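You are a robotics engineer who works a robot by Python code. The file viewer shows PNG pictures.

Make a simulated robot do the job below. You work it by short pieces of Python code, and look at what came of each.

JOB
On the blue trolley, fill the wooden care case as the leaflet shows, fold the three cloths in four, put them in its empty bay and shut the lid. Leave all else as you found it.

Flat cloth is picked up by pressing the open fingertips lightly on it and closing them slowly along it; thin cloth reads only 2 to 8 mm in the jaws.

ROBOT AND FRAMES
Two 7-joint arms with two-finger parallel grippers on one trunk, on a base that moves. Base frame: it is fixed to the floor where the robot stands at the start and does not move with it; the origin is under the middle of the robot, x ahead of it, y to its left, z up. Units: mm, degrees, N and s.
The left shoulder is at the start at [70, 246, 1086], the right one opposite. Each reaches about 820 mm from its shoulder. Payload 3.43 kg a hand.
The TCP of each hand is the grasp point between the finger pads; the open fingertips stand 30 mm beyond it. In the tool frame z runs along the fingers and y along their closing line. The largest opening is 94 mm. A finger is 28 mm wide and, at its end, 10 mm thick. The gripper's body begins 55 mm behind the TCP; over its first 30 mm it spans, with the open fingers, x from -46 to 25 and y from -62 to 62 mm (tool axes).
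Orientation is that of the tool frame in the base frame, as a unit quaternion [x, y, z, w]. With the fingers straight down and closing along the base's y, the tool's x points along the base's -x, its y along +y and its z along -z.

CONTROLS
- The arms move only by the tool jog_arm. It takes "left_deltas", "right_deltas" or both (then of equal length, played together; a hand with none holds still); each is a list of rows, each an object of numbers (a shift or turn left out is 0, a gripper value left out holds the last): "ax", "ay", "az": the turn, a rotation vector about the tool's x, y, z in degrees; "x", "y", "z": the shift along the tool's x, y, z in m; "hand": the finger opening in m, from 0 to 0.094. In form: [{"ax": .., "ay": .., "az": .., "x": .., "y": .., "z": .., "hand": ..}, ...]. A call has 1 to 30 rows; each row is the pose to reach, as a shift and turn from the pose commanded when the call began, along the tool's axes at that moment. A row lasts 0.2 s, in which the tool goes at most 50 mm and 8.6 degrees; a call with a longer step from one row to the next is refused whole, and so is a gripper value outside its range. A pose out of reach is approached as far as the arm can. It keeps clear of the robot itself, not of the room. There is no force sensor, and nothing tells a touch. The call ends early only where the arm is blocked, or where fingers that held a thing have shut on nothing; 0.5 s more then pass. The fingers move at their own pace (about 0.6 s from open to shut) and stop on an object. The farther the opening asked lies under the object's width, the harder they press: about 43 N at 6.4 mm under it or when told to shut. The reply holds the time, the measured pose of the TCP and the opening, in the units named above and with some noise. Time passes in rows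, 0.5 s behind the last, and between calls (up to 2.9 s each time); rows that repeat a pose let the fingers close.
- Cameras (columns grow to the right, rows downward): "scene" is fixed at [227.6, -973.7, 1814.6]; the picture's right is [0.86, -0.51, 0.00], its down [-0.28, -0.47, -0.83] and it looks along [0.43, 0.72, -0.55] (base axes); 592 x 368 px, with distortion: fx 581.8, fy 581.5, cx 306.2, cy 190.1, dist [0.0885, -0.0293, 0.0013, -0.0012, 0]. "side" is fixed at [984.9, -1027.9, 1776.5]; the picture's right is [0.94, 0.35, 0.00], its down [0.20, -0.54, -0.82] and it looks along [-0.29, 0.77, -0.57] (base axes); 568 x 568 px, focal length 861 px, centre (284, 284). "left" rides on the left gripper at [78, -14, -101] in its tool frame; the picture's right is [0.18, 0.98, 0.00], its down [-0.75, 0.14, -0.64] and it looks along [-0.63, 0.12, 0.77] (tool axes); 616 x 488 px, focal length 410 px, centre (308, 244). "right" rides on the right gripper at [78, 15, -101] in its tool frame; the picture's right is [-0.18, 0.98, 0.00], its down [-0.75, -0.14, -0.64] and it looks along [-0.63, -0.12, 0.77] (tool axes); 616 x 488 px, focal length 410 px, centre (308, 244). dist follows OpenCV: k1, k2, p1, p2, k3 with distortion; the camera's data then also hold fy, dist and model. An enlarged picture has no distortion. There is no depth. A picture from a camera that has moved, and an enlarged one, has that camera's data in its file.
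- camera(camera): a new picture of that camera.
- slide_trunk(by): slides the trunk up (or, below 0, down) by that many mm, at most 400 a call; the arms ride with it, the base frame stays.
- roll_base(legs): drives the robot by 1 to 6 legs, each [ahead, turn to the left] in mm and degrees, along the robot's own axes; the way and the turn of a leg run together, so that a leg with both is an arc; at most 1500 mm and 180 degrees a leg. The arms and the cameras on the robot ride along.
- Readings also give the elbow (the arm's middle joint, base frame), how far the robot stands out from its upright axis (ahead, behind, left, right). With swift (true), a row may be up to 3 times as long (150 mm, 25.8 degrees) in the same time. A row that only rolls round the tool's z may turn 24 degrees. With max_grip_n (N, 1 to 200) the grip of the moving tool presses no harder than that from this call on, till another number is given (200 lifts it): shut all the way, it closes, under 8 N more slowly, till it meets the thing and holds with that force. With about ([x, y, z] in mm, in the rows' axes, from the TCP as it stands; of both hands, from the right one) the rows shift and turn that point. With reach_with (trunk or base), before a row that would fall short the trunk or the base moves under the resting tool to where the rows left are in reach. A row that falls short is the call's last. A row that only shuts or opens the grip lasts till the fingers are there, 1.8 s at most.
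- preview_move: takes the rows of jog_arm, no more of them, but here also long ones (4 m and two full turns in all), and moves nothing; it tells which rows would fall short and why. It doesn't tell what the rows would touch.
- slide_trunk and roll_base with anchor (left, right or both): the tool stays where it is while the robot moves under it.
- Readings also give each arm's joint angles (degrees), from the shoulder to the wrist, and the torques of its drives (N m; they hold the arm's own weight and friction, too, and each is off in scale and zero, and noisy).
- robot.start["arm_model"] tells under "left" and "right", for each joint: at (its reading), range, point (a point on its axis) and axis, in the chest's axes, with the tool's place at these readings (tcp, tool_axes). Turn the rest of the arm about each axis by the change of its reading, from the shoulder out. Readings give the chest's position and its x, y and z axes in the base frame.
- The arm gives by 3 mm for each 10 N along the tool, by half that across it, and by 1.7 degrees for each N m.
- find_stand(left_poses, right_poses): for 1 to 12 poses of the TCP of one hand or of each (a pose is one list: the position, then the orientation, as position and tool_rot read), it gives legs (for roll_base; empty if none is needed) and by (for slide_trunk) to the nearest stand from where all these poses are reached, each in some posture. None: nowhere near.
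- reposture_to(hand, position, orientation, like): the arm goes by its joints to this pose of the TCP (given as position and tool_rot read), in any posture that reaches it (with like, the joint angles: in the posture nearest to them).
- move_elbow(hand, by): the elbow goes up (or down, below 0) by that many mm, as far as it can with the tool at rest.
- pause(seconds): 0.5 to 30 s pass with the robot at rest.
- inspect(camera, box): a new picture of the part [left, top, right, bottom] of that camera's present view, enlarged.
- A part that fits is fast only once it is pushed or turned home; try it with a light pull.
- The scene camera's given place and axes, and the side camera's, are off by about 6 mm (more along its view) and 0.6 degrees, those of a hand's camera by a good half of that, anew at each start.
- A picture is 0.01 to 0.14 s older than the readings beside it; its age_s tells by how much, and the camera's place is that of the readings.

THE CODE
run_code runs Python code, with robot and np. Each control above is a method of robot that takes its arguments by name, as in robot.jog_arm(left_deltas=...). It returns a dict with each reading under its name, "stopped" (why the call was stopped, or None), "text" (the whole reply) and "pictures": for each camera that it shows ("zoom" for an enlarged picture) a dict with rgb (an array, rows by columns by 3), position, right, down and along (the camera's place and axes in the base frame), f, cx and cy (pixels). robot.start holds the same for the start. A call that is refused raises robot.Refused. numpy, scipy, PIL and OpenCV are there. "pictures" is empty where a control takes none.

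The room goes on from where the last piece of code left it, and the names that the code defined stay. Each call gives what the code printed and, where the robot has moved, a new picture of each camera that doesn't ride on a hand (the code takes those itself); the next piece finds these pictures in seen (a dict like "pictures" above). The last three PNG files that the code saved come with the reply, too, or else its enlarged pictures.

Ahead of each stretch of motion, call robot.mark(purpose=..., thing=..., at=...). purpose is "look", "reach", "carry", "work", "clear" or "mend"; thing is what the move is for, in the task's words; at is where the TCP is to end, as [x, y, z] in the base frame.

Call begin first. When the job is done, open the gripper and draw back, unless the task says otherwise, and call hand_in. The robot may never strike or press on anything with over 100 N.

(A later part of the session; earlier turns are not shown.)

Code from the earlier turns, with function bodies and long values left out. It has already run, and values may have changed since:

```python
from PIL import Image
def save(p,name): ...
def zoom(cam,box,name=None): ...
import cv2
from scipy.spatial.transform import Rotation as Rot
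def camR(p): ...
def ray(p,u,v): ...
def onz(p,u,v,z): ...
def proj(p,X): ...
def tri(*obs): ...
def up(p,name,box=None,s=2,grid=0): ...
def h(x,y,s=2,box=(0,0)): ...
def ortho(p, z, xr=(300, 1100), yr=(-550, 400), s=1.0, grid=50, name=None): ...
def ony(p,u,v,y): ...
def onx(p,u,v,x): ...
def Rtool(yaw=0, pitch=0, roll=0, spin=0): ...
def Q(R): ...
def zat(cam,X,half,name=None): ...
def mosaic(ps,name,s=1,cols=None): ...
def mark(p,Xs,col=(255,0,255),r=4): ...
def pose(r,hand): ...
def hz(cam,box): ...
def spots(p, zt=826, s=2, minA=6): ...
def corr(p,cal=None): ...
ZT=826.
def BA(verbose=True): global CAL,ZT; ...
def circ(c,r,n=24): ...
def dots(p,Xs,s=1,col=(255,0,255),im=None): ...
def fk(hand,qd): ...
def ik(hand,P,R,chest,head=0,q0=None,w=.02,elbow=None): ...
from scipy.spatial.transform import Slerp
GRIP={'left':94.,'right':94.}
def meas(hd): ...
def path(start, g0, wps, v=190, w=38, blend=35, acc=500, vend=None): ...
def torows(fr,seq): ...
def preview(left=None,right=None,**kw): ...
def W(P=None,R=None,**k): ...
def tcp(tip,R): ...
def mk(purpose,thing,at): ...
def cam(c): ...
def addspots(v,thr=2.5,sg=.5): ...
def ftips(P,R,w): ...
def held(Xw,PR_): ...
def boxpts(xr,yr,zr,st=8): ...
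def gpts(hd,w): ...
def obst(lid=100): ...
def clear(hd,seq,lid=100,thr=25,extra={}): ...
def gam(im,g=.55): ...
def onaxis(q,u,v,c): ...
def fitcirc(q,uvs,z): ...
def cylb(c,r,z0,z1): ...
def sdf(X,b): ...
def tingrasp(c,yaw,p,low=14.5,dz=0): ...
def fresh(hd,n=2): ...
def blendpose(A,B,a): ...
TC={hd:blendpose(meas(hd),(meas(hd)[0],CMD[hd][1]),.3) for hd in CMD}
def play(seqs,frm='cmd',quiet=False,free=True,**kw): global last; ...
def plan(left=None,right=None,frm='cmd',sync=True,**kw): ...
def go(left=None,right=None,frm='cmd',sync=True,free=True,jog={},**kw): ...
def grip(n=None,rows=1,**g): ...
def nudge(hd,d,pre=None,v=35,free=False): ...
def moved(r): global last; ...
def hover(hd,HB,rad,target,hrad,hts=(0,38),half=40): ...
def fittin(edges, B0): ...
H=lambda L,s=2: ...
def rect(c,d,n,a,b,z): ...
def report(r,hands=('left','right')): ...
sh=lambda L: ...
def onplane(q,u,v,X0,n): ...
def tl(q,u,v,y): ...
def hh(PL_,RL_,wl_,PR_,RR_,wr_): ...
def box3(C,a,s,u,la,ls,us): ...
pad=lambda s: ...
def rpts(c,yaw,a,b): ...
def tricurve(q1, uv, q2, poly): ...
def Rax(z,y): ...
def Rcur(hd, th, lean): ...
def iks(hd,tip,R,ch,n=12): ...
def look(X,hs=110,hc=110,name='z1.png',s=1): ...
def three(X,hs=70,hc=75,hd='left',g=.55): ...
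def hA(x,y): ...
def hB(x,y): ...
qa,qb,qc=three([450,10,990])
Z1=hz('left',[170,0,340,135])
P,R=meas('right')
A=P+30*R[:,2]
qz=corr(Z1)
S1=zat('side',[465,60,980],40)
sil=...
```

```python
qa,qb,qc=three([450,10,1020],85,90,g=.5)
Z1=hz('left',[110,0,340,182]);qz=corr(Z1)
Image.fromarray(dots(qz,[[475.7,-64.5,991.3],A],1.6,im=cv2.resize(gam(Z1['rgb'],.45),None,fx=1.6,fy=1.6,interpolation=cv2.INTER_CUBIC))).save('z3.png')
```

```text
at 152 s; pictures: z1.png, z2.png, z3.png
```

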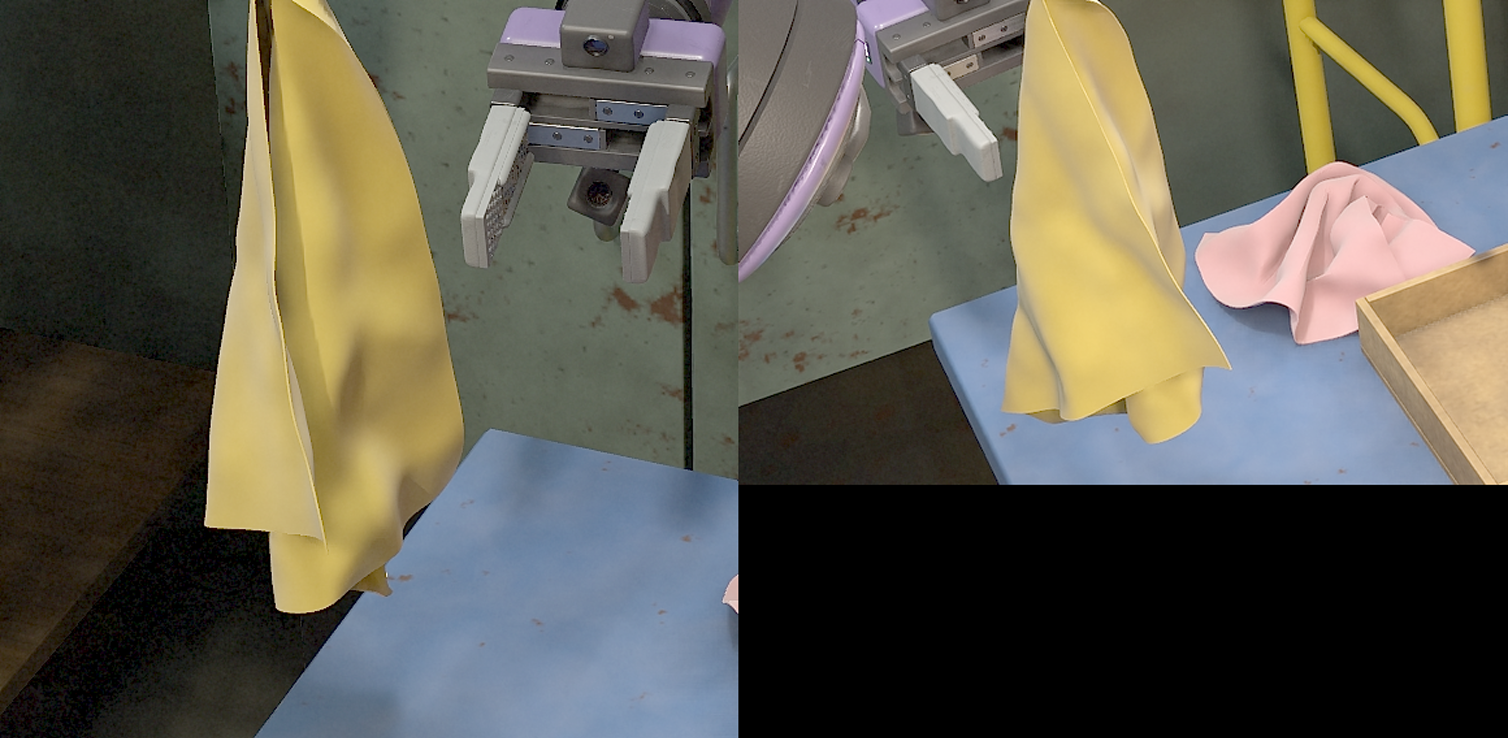

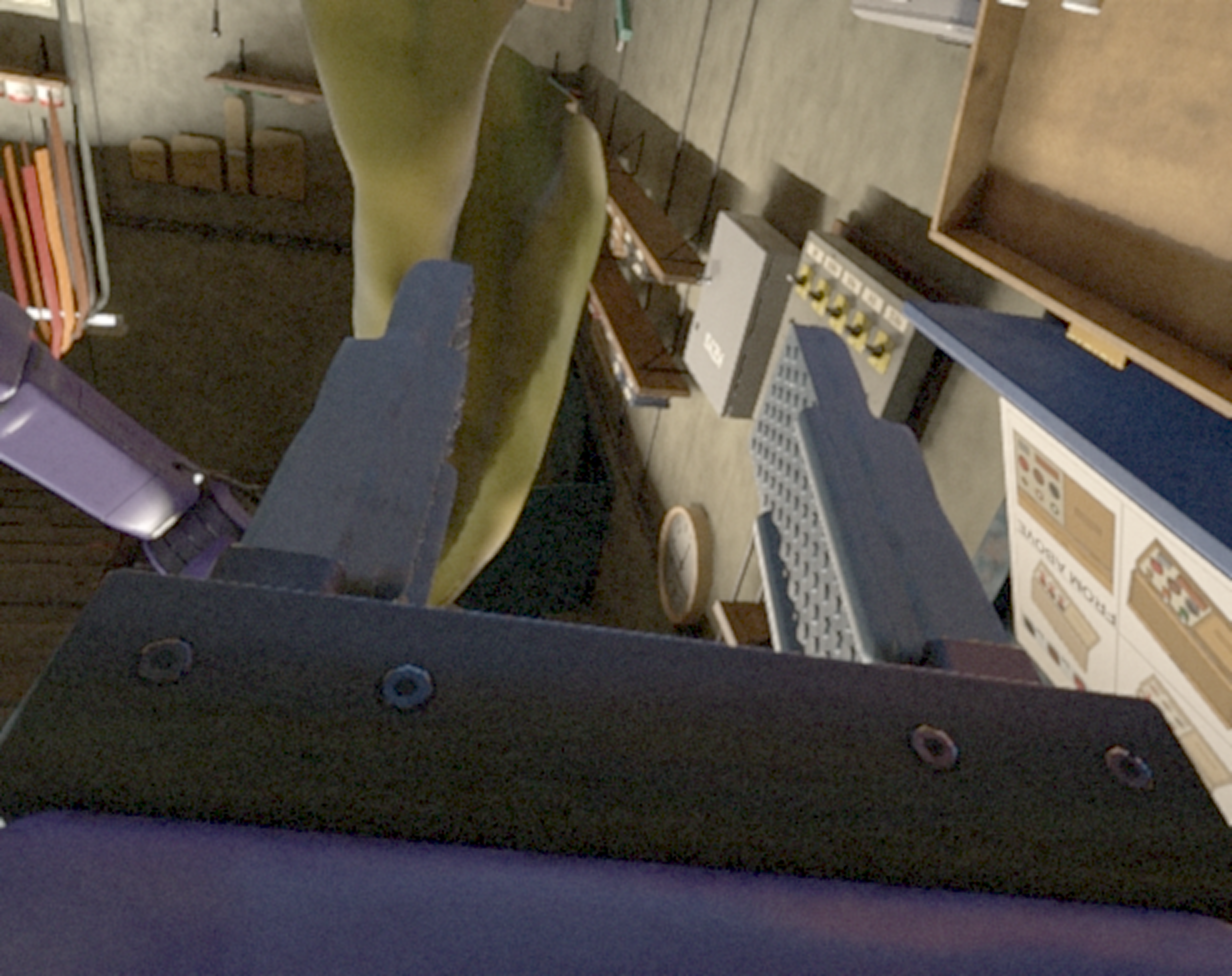

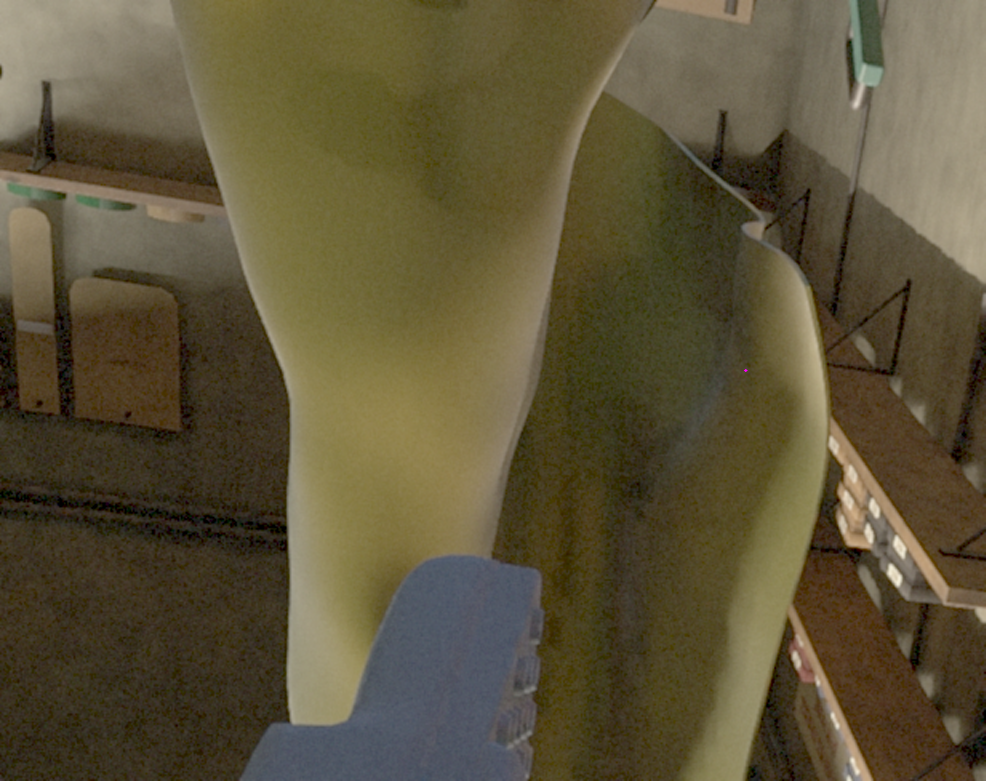

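```python
qz1=qz;o,d=ray(qz1,*h(808,285,1.6))
for t in range(190,290,15): X=o+t*d;print(X,round(np.linalg.norm(X-A)),proj(qa,X)[0]*1.3)
RB=Rtool(-82,78);go(left=[W(tcp([452,118,960],RB),RB,v=110)])
Z2=hz('left',[190,20,420,202]);qz2=corr(Z2)
Image.fromarray(dots(qz2,[o+t*d for t in range(190,290,15)],1.6,im=cv2.resize(gam(Z2['rgb'],.45),None,fx=1.6,fy=1.6,interpolation=cv2.INTER_CUBIC))).save('z1.png')
```

```text
[448.2 123.1 944.9] 279 [503.9 369.9]
[451.1 108.6 947.1] 271 [495.9 385.4]
[454.   94.  949.3] 263 [487.7 401.1]
[457.   79.5 951.5] 256 [479.4 417.1]
[459.9  64.9 953.8] 250 [470.9 433.4]
[462.8  50.4 956. ] 245 [462.3 449.9]
[465.7  35.8 958.2] 241 [453.5 466.8]
left at [447.1 147.  966.7] err [-0.8 -0.1  0.5] rot err [-0.1 -0.1  0.2] w 55.7 elbow [193.0, 445.0, 1225.0] q [115.0, 66.4, 27.1, 105.0, 36.1, -59.9, -117.3]
t 153.1 chest [-7.0, -59.8, 1194.2] stopped None
   NOTE ["left joints allow a turn about the tool's z of: [60.0, -300.0]"]
at 153 s; pictures: scene, side, z1.png
```

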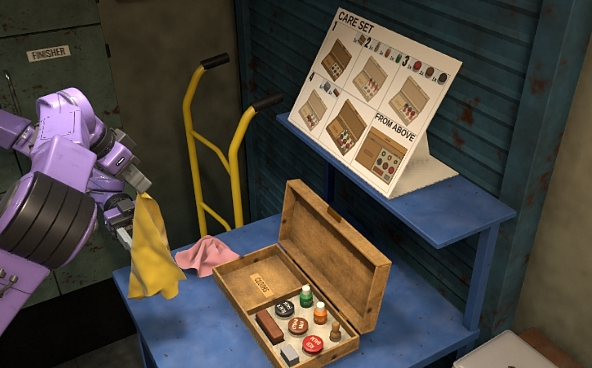

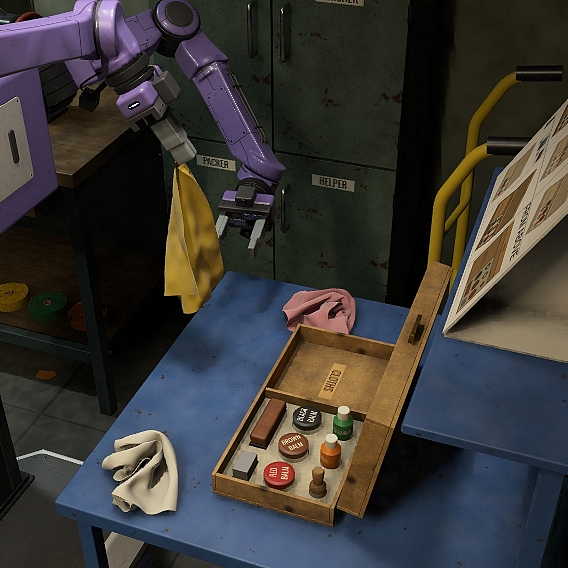

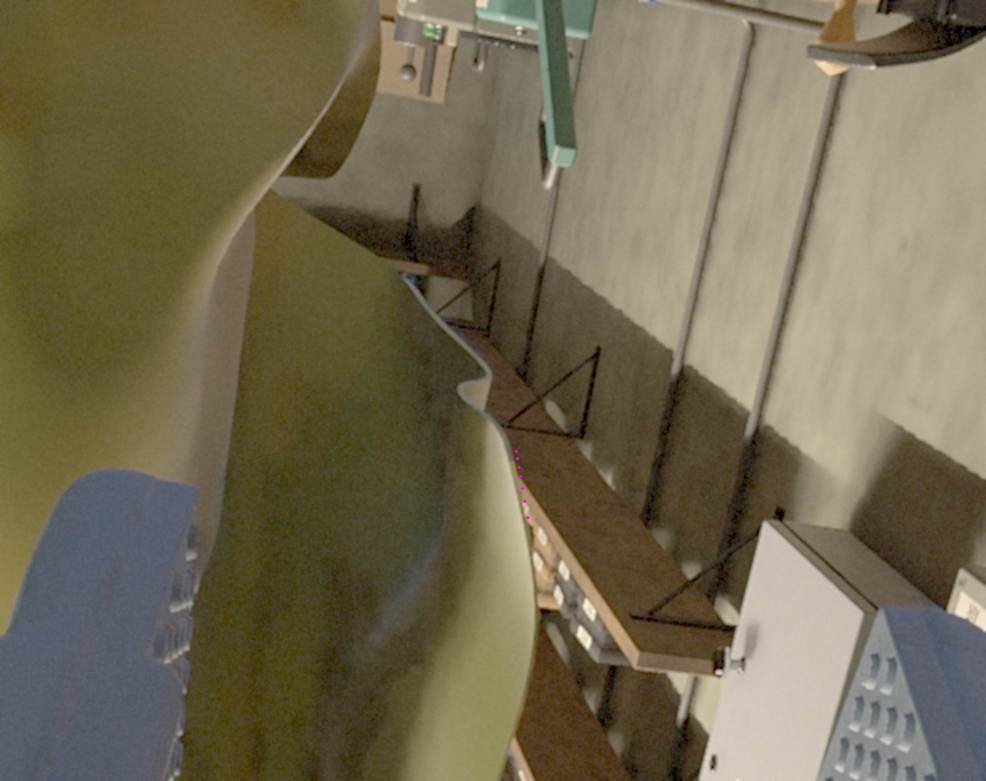

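```python
for a,b in [((743,228),(458,388)),((765,222),(490,375)),((808,285),(503,437)),((665,132),(405,276))]:
    X,e=tri((qz1,*h(*a,1.6)),(qz2,*h(*b,1.6)));print(X,e,round(np.linalg.norm(X-A)),proj(qa,X)[0]*1.3,(proj(qb,X)[0]+[568,0])*1.3)
qa,qb,qc=three([450,10,1000],75,80,g=.5)
```

```text
[455.3  40.3 951.2] [1.0, 1.0] 247 [434.5 470.1] [1142.3  303.5]
[458.9  38.4 949.8] [1.5, 1.5] 249 [441.3 477.6] [1150.7  305.3]
[472.2  -0.5 963.8] [0.7, 0.7] 233 [429.1 509.6] [1198.4  319.3]
[439.1  85.1 935.4] [3.0, 3.0] 273 [445.9 434.3] [1088.5  288.1]
at 153 s; pictures: z1.png, z2.png
```

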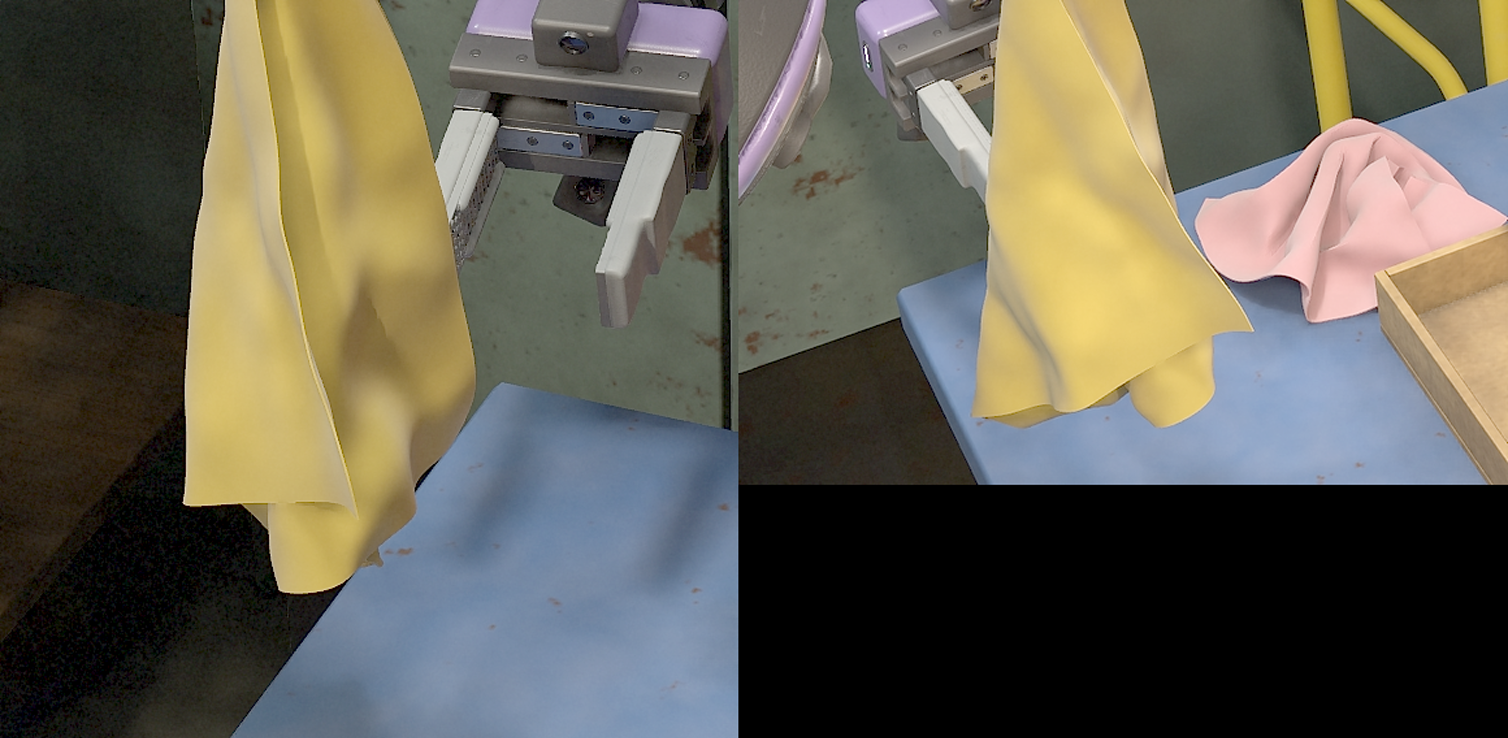

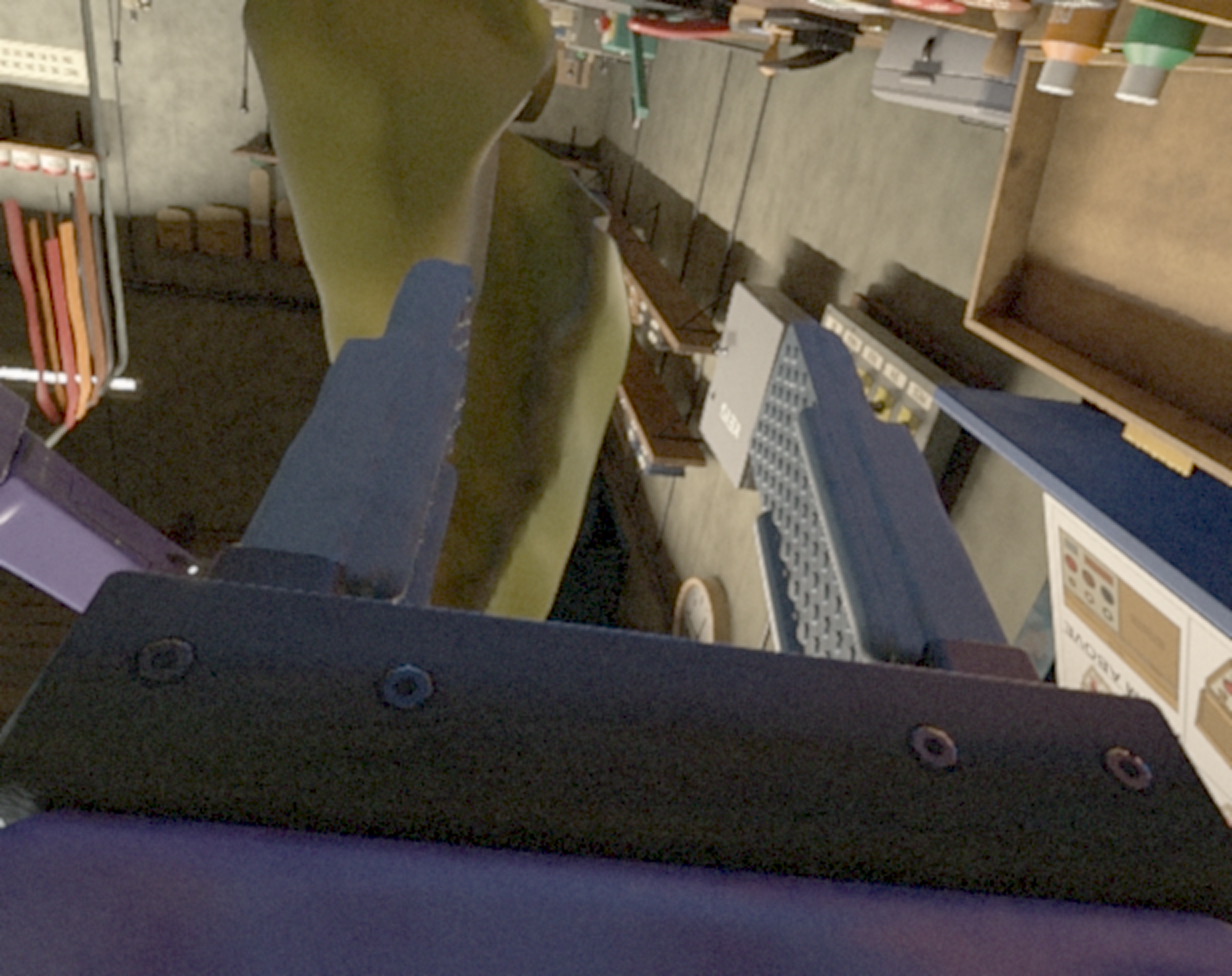

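```python
Z2=hz('left',[190,20,420,202]);qz2=corr(Z2)
RB=Rtool(-85,78);go(left=[W(tcp([461,82,968],RB),RB,g=38,v=90)])
Z3=hz('left',[190,20,420,202]);qz3=corr(Z3)
o,d=ray(qz2,*h(458,388,1.6));cand=[o+t*d for t in range(140,280,15)];print(np.array(cand))
Image.fromarray(dots(qz3,cand,1.6,im=cv2.resize(gam(Z3['rgb'],.45),None,fx=1.6,fy=1.6,interpolation=cv2.INTER_CUBIC))).save('z1.png')
S1=zat('side',[465,60,975],40);Image.fromarray(cv2.resize(gam(S1['rgb'],.55),None,fx=1.6,fy=1.6,interpolation=cv2.INTER_CUBIC)).save('z2.png')
```

```text
left at [458.5 111.3 973.8] err [ 0.1  0.1 -0.4] rot err [-0.2 -0.   0. ] w 38.2 elbow [222.0, 428.0, 1229.0] q [111.6, 60.0, 31.7, 103.7, 38.9, -58.9, -117.6]
t 154.6 chest [-7.0, -59.8, 1194.2] stopped None
   NOTE ["left joints allow a turn about the tool's z of: [70.0, -300.0]"]
[[441.  123.5 935.9]
 [443.6 109.  938.5]
 [446.3  94.5 941.1]
 [448.9  79.9 943.7]
 [451.6  65.4 946.3]
 [454.3  50.9 948.9]
 [456.9  36.3 951.5]
 [459.6  21.8 954.1]
 [462.2   7.3 956.7]
 [464.9  -7.3 959.3]]
at 155 s; pictures: scene, side, z1.png, z2.png
```

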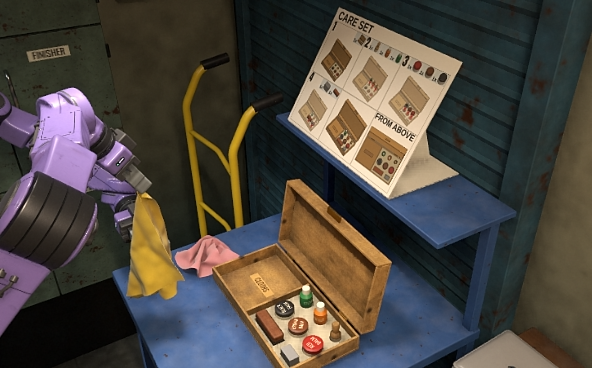

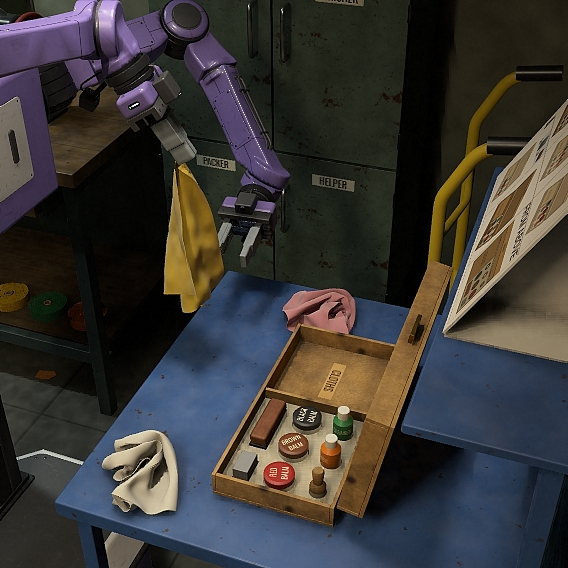

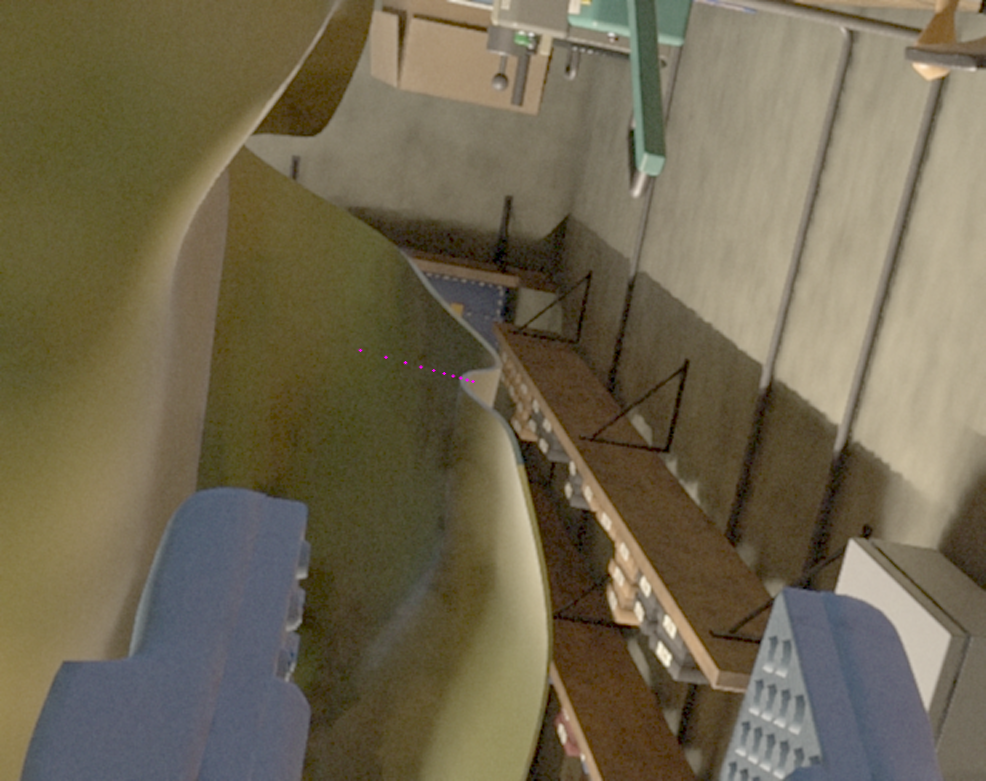

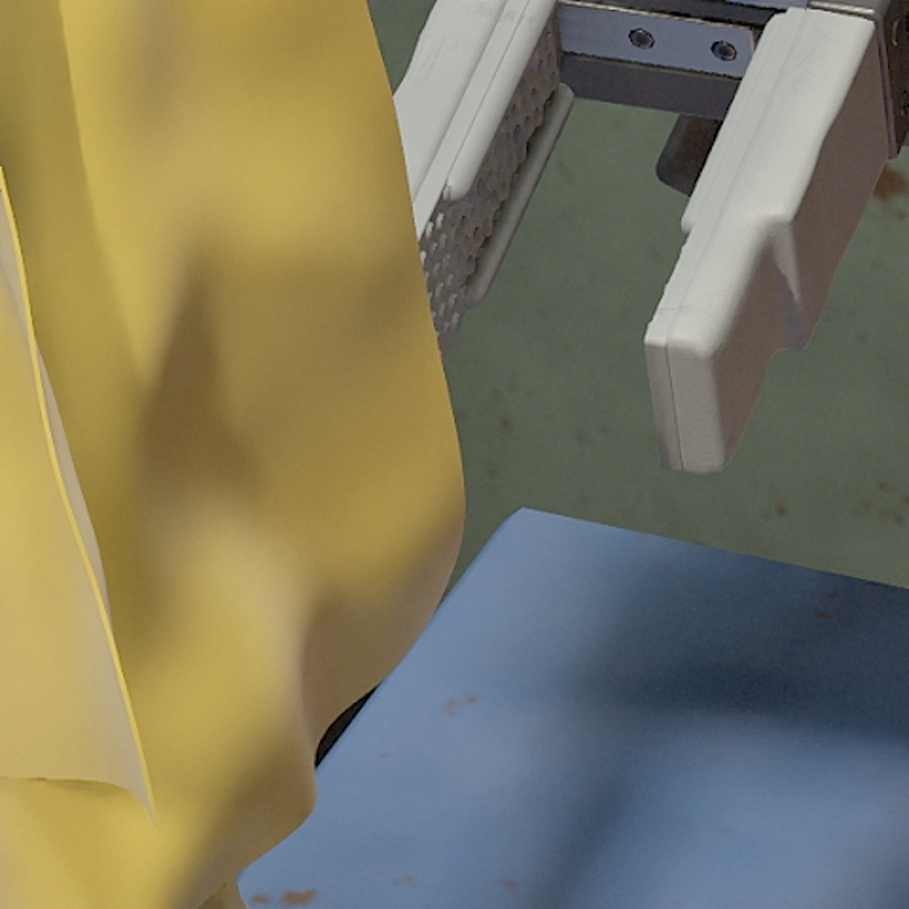

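```python
qs=corr(S1);sil=[h(*p,1.6) for p in [(370,0),(395,100),(420,240),(445,370),(460,450),(466,505),(458,560),(435,615),(390,675),(335,720),(315,760),(316,800),(290,840)]]
for uv in [(535,778),(548,690),(551,600),(540,520),(521,463),(500,420),(460,382),(497,365)]:
    X,e=tricurve(qz3,h(*uv,1.6),qs,sil);print(uv,X,e,round(np.linalg.norm(X-A)),proj(qs,X)[0]*1.6,proj(qz2,X)[0]*1.6,proj(qz1,X)[0]*1.6)
Z4=hz('left',[270,90,360,162]);Image.fromarray(gam(Z4['rgb'],.45)).save('z1.png')
Image.fromarray(cv2.resize(gam(Z2['rgb'],.45)[200:400,220:420],None,fx=3.2,fy=3.2,interpolation=cv2.INTER_CUBIC)).save('z2.png')
```

```text
(535, 778) [476.   27.6 998.4] [0.0, 0.0] 201 [454.6 423.1] [523.7 728. ] [818.4 546.1]
(548, 690) [474.3  32.9 985.1] [0.0, 0.0] 215 [462.6 477.7] [536.4 651.5] [828.4 472.4]
(551, 600) [471.5  38.  973.1] [0.0, 0.0] 227 [462.8 524.1] [540.4 574.7] [830.7 398.7]
(540, 520) [467.3  45.  962.8] [0.0, 0.0] 238 [459.  550.6] [533.9 507.6] [823.7 333.1]
(521, 463) [462.5  54.9 955.3] [0.0, 0.0] 247 [459.1 550.7] [522.5 461.2] [812.4 285.4]
(500, 420) [458.5  63.7 949.9] [0.0, 0.0] 254 [459.8 543.9] [510.4 427. ] [800.8 249.5]
(460, 382) [452.5  78.1 944.7] [0.0, 0.0] 262 [464.1 514.1] [487.7 399. ] [779.9 215.9]
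(497, 365) [457.3  63.9 945.2] [0.0, 0.0] 258 [454.6 567.2] [508.  382.7] [798.3 209.1]
at 155 s; pictures: z1.png, z2.png
```

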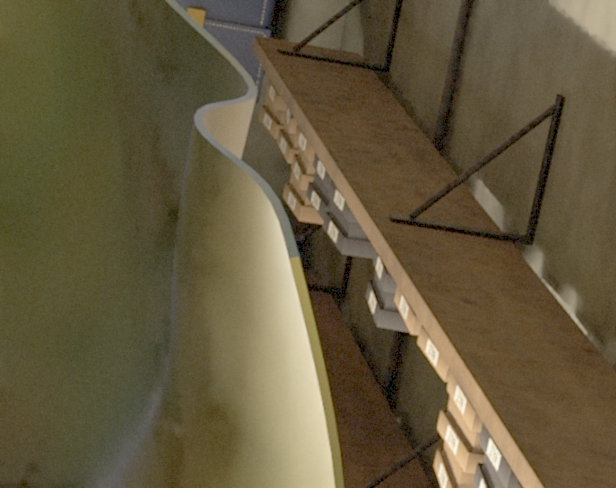

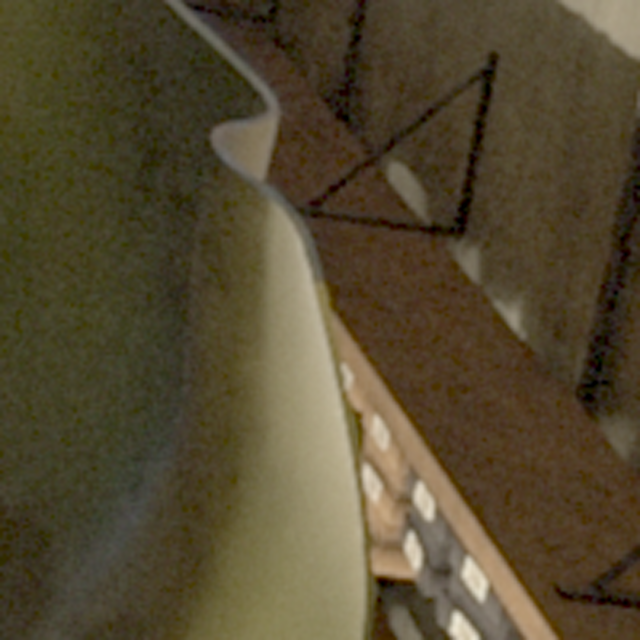

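```python
qz4=corr(Z4)
for a,b in [((294,259),(322,282)),((196,118),(211,137)),((254,90),(279,112))]:
    X,e=tri((qz4,*a),(qz2,*h(*b,3.2,(220,200))));print(X,e,round(np.linalg.norm(X-A)),proj(qs,X)[0]*1.6,proj(qz1,X)[0]*1.6)
```

```text
[469.5  18.  963.3] [0.1, 0.1] 234 [397.  649.1] [806.4 301.7]
[461.4  11.4 955.9] [0.1, 0.1] 240 [330.  704.2] [757.2 234.5]
[463.8  21.5 951.7] [0.2, 0.2] 245 [375.3 693.2] [787.  218.9]
at 155 s; pictures: none, as the robot has not moved
```

```python
RB=Rtool(-90,78);go(left=[W(tcp([472,45,974],RB),RB,g=38,v=70)])
Z5=hz('left',[190,20,420,202]);qz5=corr(Z5)
o,d=ray(qz4,294,259);cand=[o+t*d for t in range(170,250,10)];print(np.array(cand))
Image.fromarray(dots(qz5,cand,1.6,im=cv2.resize(gam(Z5['rgb'],.45),None,fx=1.6,fy=1.6,interpolation=cv2.INTER_CUBIC))).save('z1.png')
S1=zat('side',[465,45,975],40);Image.fromarray(dots(corr(S1),cand,1.6,im=cv2.resize(gam(S1['rgb'],.55),None,fx=1.6,fy=1.6,interpolation=cv2.INTER_CUBIC))).save('z2.png')
```

```text
left at [472.2  74.2 980. ] err [ 0.2 -0.1 -0.2] rot err [-0.2  0.1  0.1] w 38.2 elbow [254.0, 403.0, 1231.0] q [108.2, 52.2, 36.3, 99.4, 41.0, -61.2, -115.3]
t 156.2 chest [-6.6, -60.1, 1194.2] stopped None
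   NOTE ["left joints allow a turn about the tool's z of: [80.0, -300.0]"]
[[462.2  60.5 954.3]
 [463.8  50.9 956.4]
 [465.5  41.2 958.5]
 [467.2  31.6 960.5]
 [468.8  21.9 962.6]
 [470.5  12.3 964.7]
 [472.1   2.7 966.7]
 [473.8  -7.  968.8]]
at 156 s; pictures: scene, side, z1.png, z2.png
```

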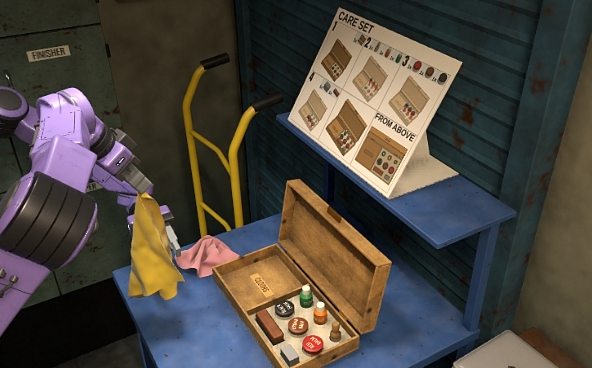

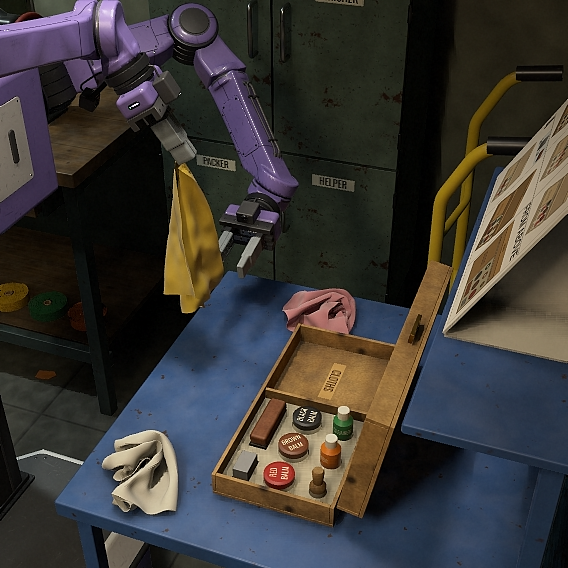

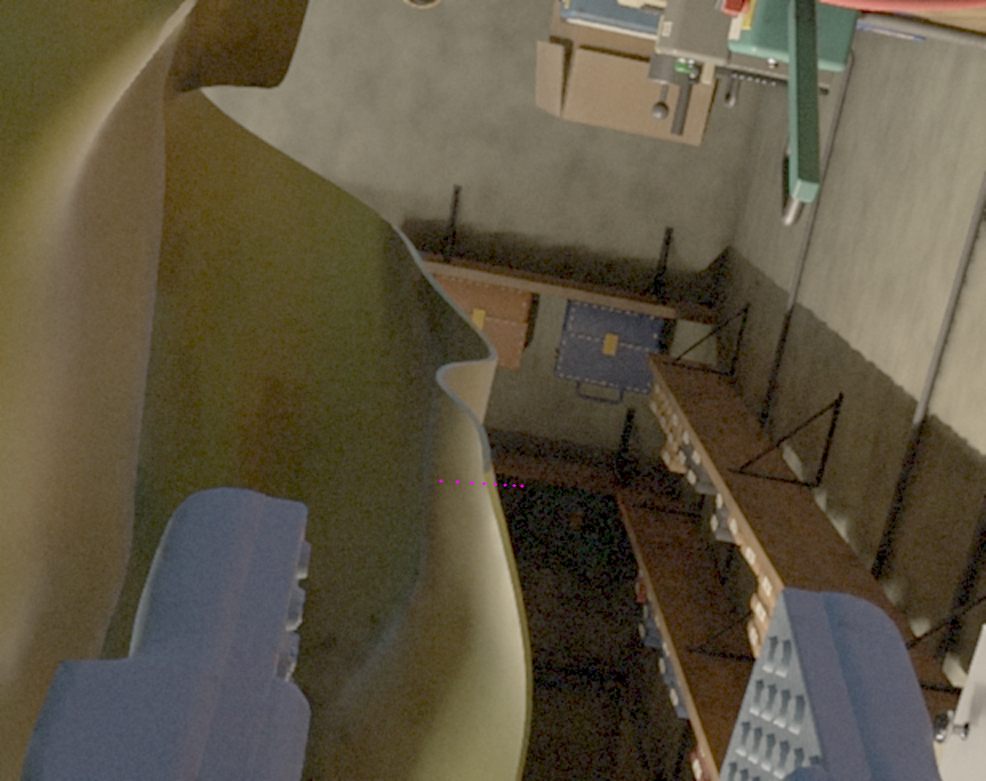

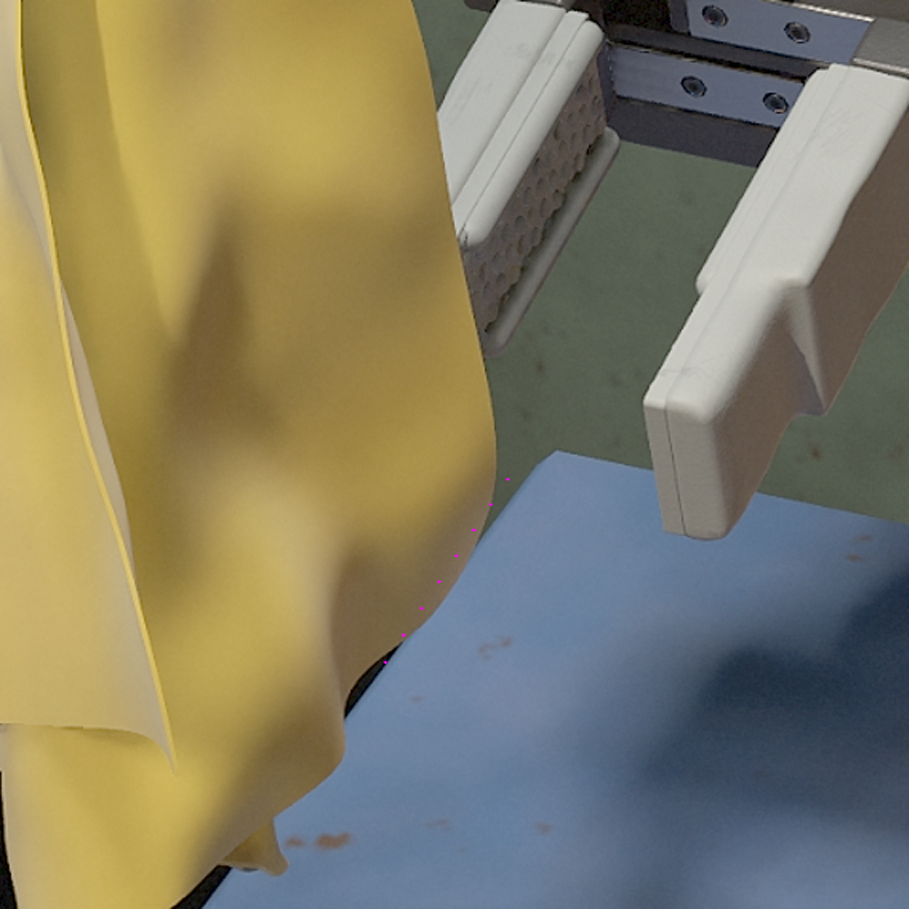

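```python
go(left=[W(tcp([470,12,974],RB),RB,g=34,v=60)])
r=grip(n=200,left=0)
Z5=hz('left',[190,20,420,202]);S1=zat('side',[465,20,975],40);mosaic([gam(Z5['rgb'],.45),gam(S1['rgb'],.55)],'z1.png',1.3)
```

```text
left at [470.3  40.7 980.7] err [ 0.3 -0.6  0.5] rot err [-0.2  0.1  0.1] w 35.2 elbow [267.0, 392.0, 1230.0] q [106.4, 49.2, 39.1, 101.1, 42.2, -55.9, -118.2]
t 157.4 chest [-6.8, -60.0, 1194.2] stopped None
   NOTE ["left joints allow a turn about the tool's z of: [110.0, -300.0]"]
left at [470.1  41.1 980.4] err [-0.1  0.1 -0.1] rot err [ 0.3 -0.2  0. ] w 1.6 elbow [266.0, 392.0, 1231.0] q [106.8, 49.2, 38.9, 101.3, 41.8, -55.5, -118.3]
t 158.0 chest [-6.8, -60.0, 1194.2] stopped None
   NOTE ["left joints allow a turn about the tool's z of: [110.0, -300.0]"]
at 158 s; pictures: scene, side, z1.png
```

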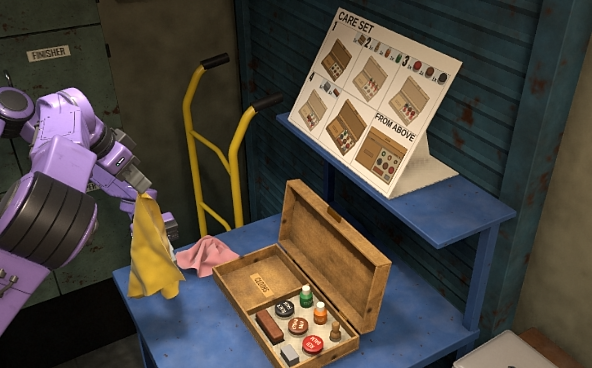

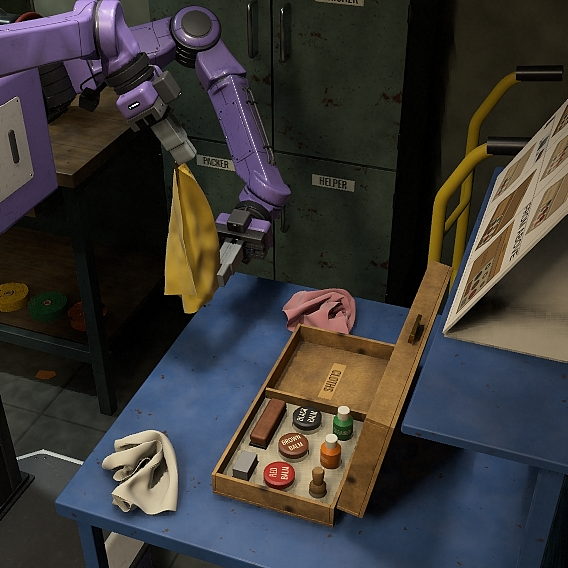

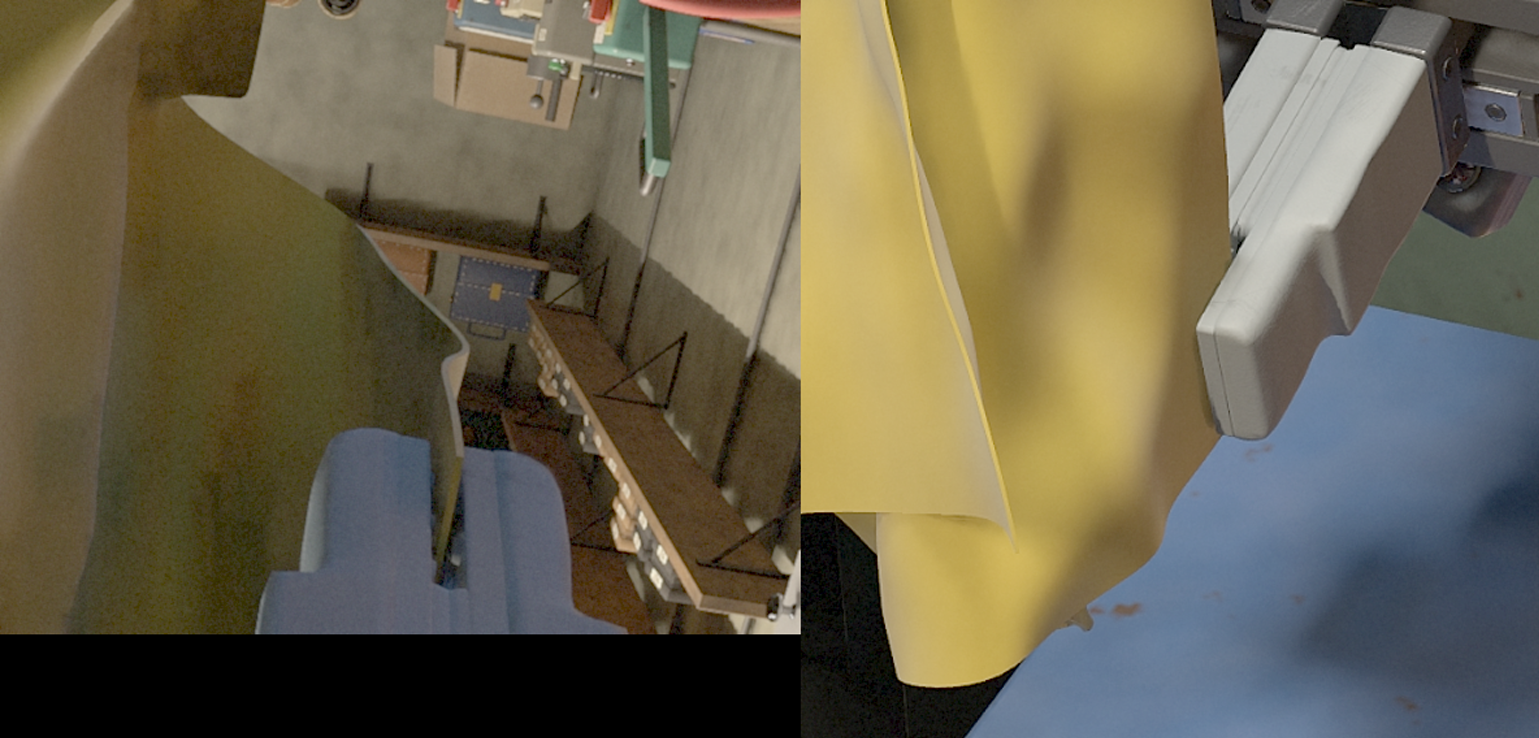

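```python
P,R=meas('left');print('corner in left tool',R.T@(onplane(corr(Z5),*h(460,457,1.3),P,R[:,1])-P))
E1=zat('side',(400,180,819),70);E2=zat('scene',(400,180,819),60)
a=ortho(corr(E1),ZT,(340,560),(40,300),2.5,grid=20);b=ortho(corr(E2),ZT,(340,560),(40,300),2.5,grid=20);mosaic([gam(a,.7),gam(b,.7)],'z1.png')
def both(tipsL,tipsR,RL_,RR_,v=150,w=38,b=35):
    # tip waypoints for both hands, sampled on one clock
    pa=path((TC['left'][0]+30*TC['left'][1][:,2],TC['left'][1]),GRIP['left'],[W(p,r) for p,r in zip(tipsL,RL_)],v=v,w=w,blend=b)
    pb=path((TC['right'][0]+30*TC['right'][1][:,2],TC['right'][1]),GRIP['right'],[W(p,r) for p,r in zip(tipsR,RR_)],v=v,w=w,blend=b)
    N=max(pa[0],pb[0]);return {hd:[(tcp(p,r),r,g) for p,r,g in s(N)] for hd,s in(('left',pa[1]),('right',pb[1]))}
def tipof(s): return s[0]+30*s[1][:,2]
def prev(seqs):
    N=len(list(seqs.values())[0]);st_=max(1,int(np.ceil(N/30)))
    r=robot.preview_move(**{hd+'_deltas':torows(TC[hd],s[::-1][::st_][::-1]) for hd,s in seqs.items()});print(N,'rows:',r['text'])
def pairpath(endL,endR,RLe,RRe,N=None,dip=6):
    # both tips move so that their distance changes evenly (a little less on the way)
    a0,b0=tipof(TC['left']),tipof(TC['right']);a1,b1=np.array(endL,float),np.array(endR,float)
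    d0,d1=a0-b0,a1-b1;rv=np.cross(d0,d1);an=np.arctan2(np.linalg.norm(rv),d0@d1);rv=rv/max(np.linalg.norm(rv),1e-9)*an
    sl={hd:Slerp([0,1],Rot.from_matrix([TC[hd][1],Re])) for hd,Re in(('left',RLe),('right',RRe))}
    def at(t):
        m=(a0+b0)/2*(1-t)+(a1+b1)/2*t;d=Rot.from_rotvec(rv*t).apply(d0/np.linalg.norm(d0))*(np.linalg.norm(d0)*(1-t)+np.linalg.norm(d1)*t-dip*np.sin(np.pi*t))
        return [(tcp(p,sl[hd](t).as_matrix()),sl[hd](t).as_matrix(),GRIP[hd]) for hd,p in(('left',m+d/2),('right',m-d/2))]
    if N is None:
        ang=max(np.degrees(Rot.from_matrix(TC[hd][1].T@Re).magnitude()) for hd,Re in(('left',RLe),('right',RRe)))
        N=int(np.ceil(max(ang/7.5,max(np.linalg.norm(a1-a0),np.linalg.norm(b1-b0))*1.2/36,3)*1.35))
    tt=np.linspace(0,1,N+1)[1:];e=.25;u=np.where(tt<e,tt**2/(2*e),np.where(tt>1-e,1-e-(1-tt)**2/(2*e),tt-e/2))/(1-e)
    S=[at(float(np.clip(t,0,1))) for t in u];return {'left':[s[0] for s in S],'right':[s[1] for s in S]}
sq=pairpath([400,256,1110],[400,40,1110],Rcur('left',0,15),Rcur('right',0,25));prev(sq)
print([float(hh(*a,*b)) for a,b in zip(sq['left'],sq['right'])])
```

```text
corner in left tool [18.7 -0.  16.4]
14 rows: every row is in reach
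[167.5, 168.6, 170.9, 173.8, 173.7, 174.2, 175.6, 178.1, 181.6, 186.0, 188.2, 184.1, 181.3, 180.3]
at 158 s; pictures: scene, side, z1.png
```

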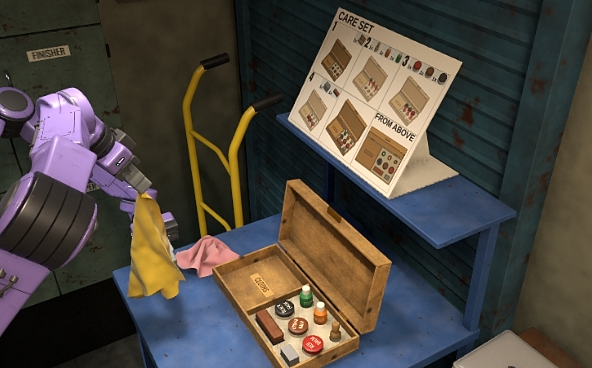

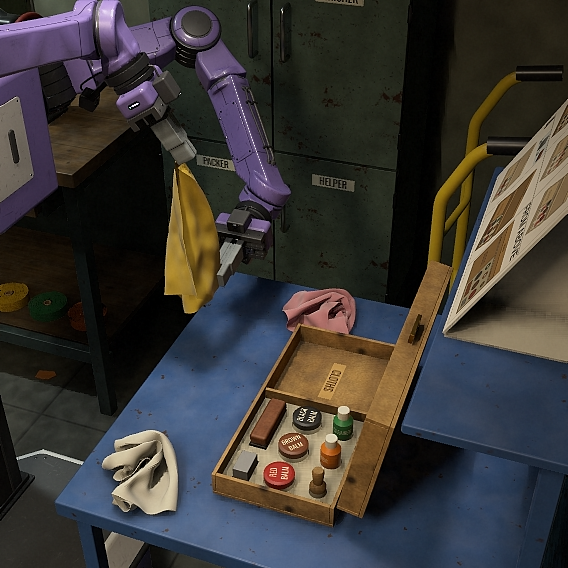

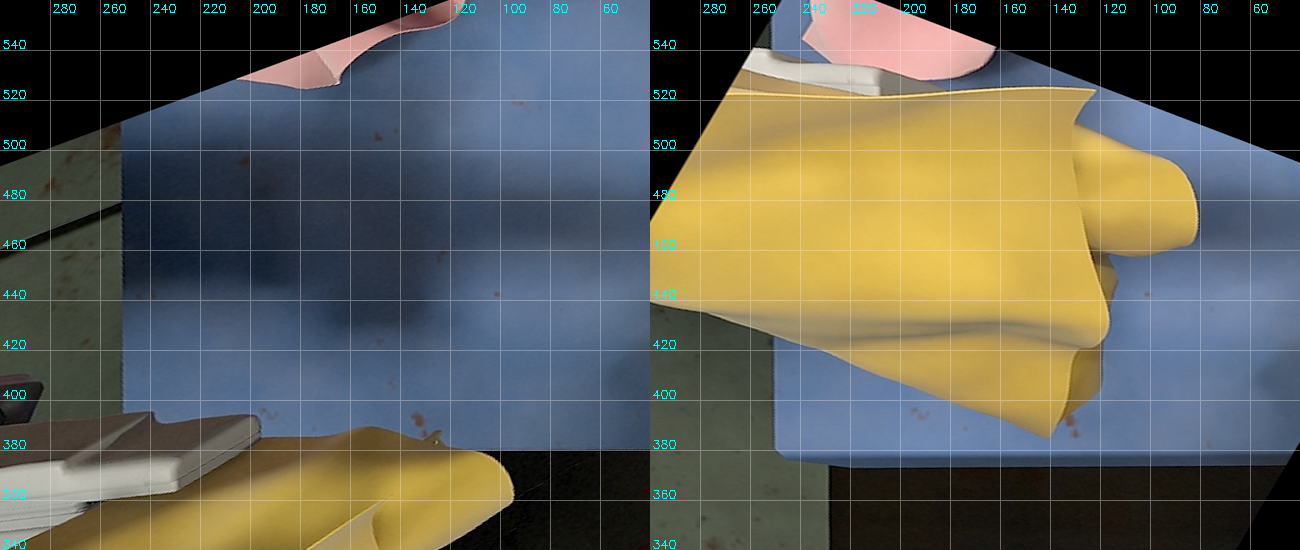

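```python
sq=pairpath([400,254,1110],[400,36,1110],Rcur('left',0,0),Rcur('right',0,35));prev(sq)
mk('work','yellow cloth (spread it)',sq['left'][-1][0])
play(sq)
```

```text
15 rows: every row is in reach
left at [ 399.5  253.3 1140.8] err [-0.5 -0.7  0.8] rot err [-0.2 -0.3  0.2] w 1.6 elbow [133.0, 454.0, 1284.0] q [153.9, 71.7, 44.3, 119.6, -27.7, -117.8, -8.4]
right at [ 399.1   20.6 1134.4] err [-0.9  1.8 -0.2] rot err [0.5 0.1 0.1] w 1.0 elbow [325.0, -415.0, 1255.0] q [102.7, 27.5, 93.0, 109.0, -51.6, -70.0, 9.9]
t 162.3 chest [-7.0, -60.0, 1194.1] stopped None
   NOTE ["left joints allow a turn about the tool's z of: [170.0, -190.0]", "right joints allow a turn about the tool's z of: [250.0, -200.0]"]
at 162 s; pictures: scene, side
```

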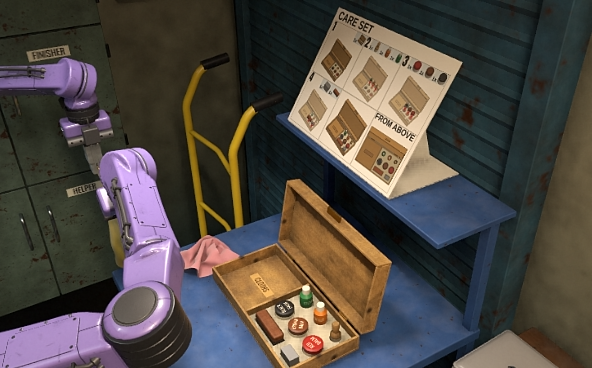

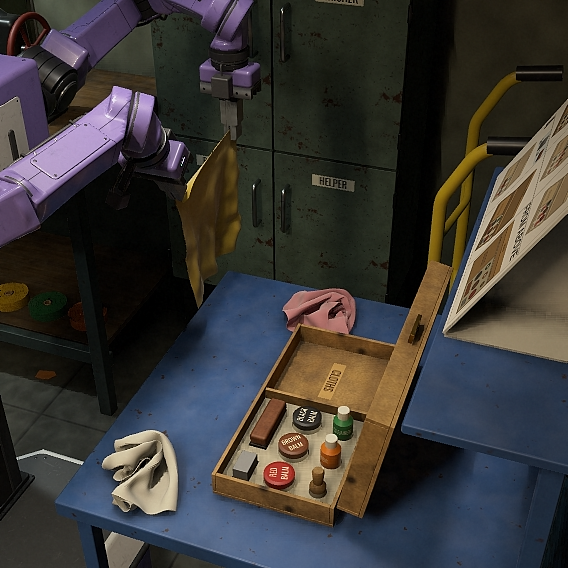

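```python
a=zat('side',[400,145,1000],110);b=zat('scene',[400,145,1000],115);qa,qb=corr(a),corr(b)
mosaic([gam(a['rgb'],.6),gam(b['rgb'],.6)],'z1.png',1.3)
def wall(q,x0,yr=(-20,320),zr=(800,1150),s=2,grid=20):
    # rectified view of the upright plane x=x0, seen from the robot
    ys=np.arange(yr[1],yr[0],-1/s);zs=np.arange(zr[1],zr[0],-1/s);Y,Z=np.meshgrid(ys,zs);uv=proj(q,np.stack([np.full(Y.size,x0),Y.ravel(),Z.ravel()],1)).astype(np.float32)
    im=gam(cv2.remap(np.asarray(q['rgb']).astype(np.uint8),uv[:,0].reshape(Y.shape),uv[:,1].reshape(Y.shape),cv2.INTER_CUBIC),.6)
    for z in range(zr[0],zr[1],grid): cv2.putText(im,str(z),(2,int((zr[1]-z)*s)),0,.35,(0,255,255),1)
    for y in range(yr[0],yr[1],grid*2): cv2.putText(im,str(y),(int((yr[1]-y)*s),10),0,.35,(0,255,255),1)
    return im
Image.fromarray(wall(qa,400)).save('z2.png')
```

```text
at 164 s; pictures: z1.png, z2.png
```

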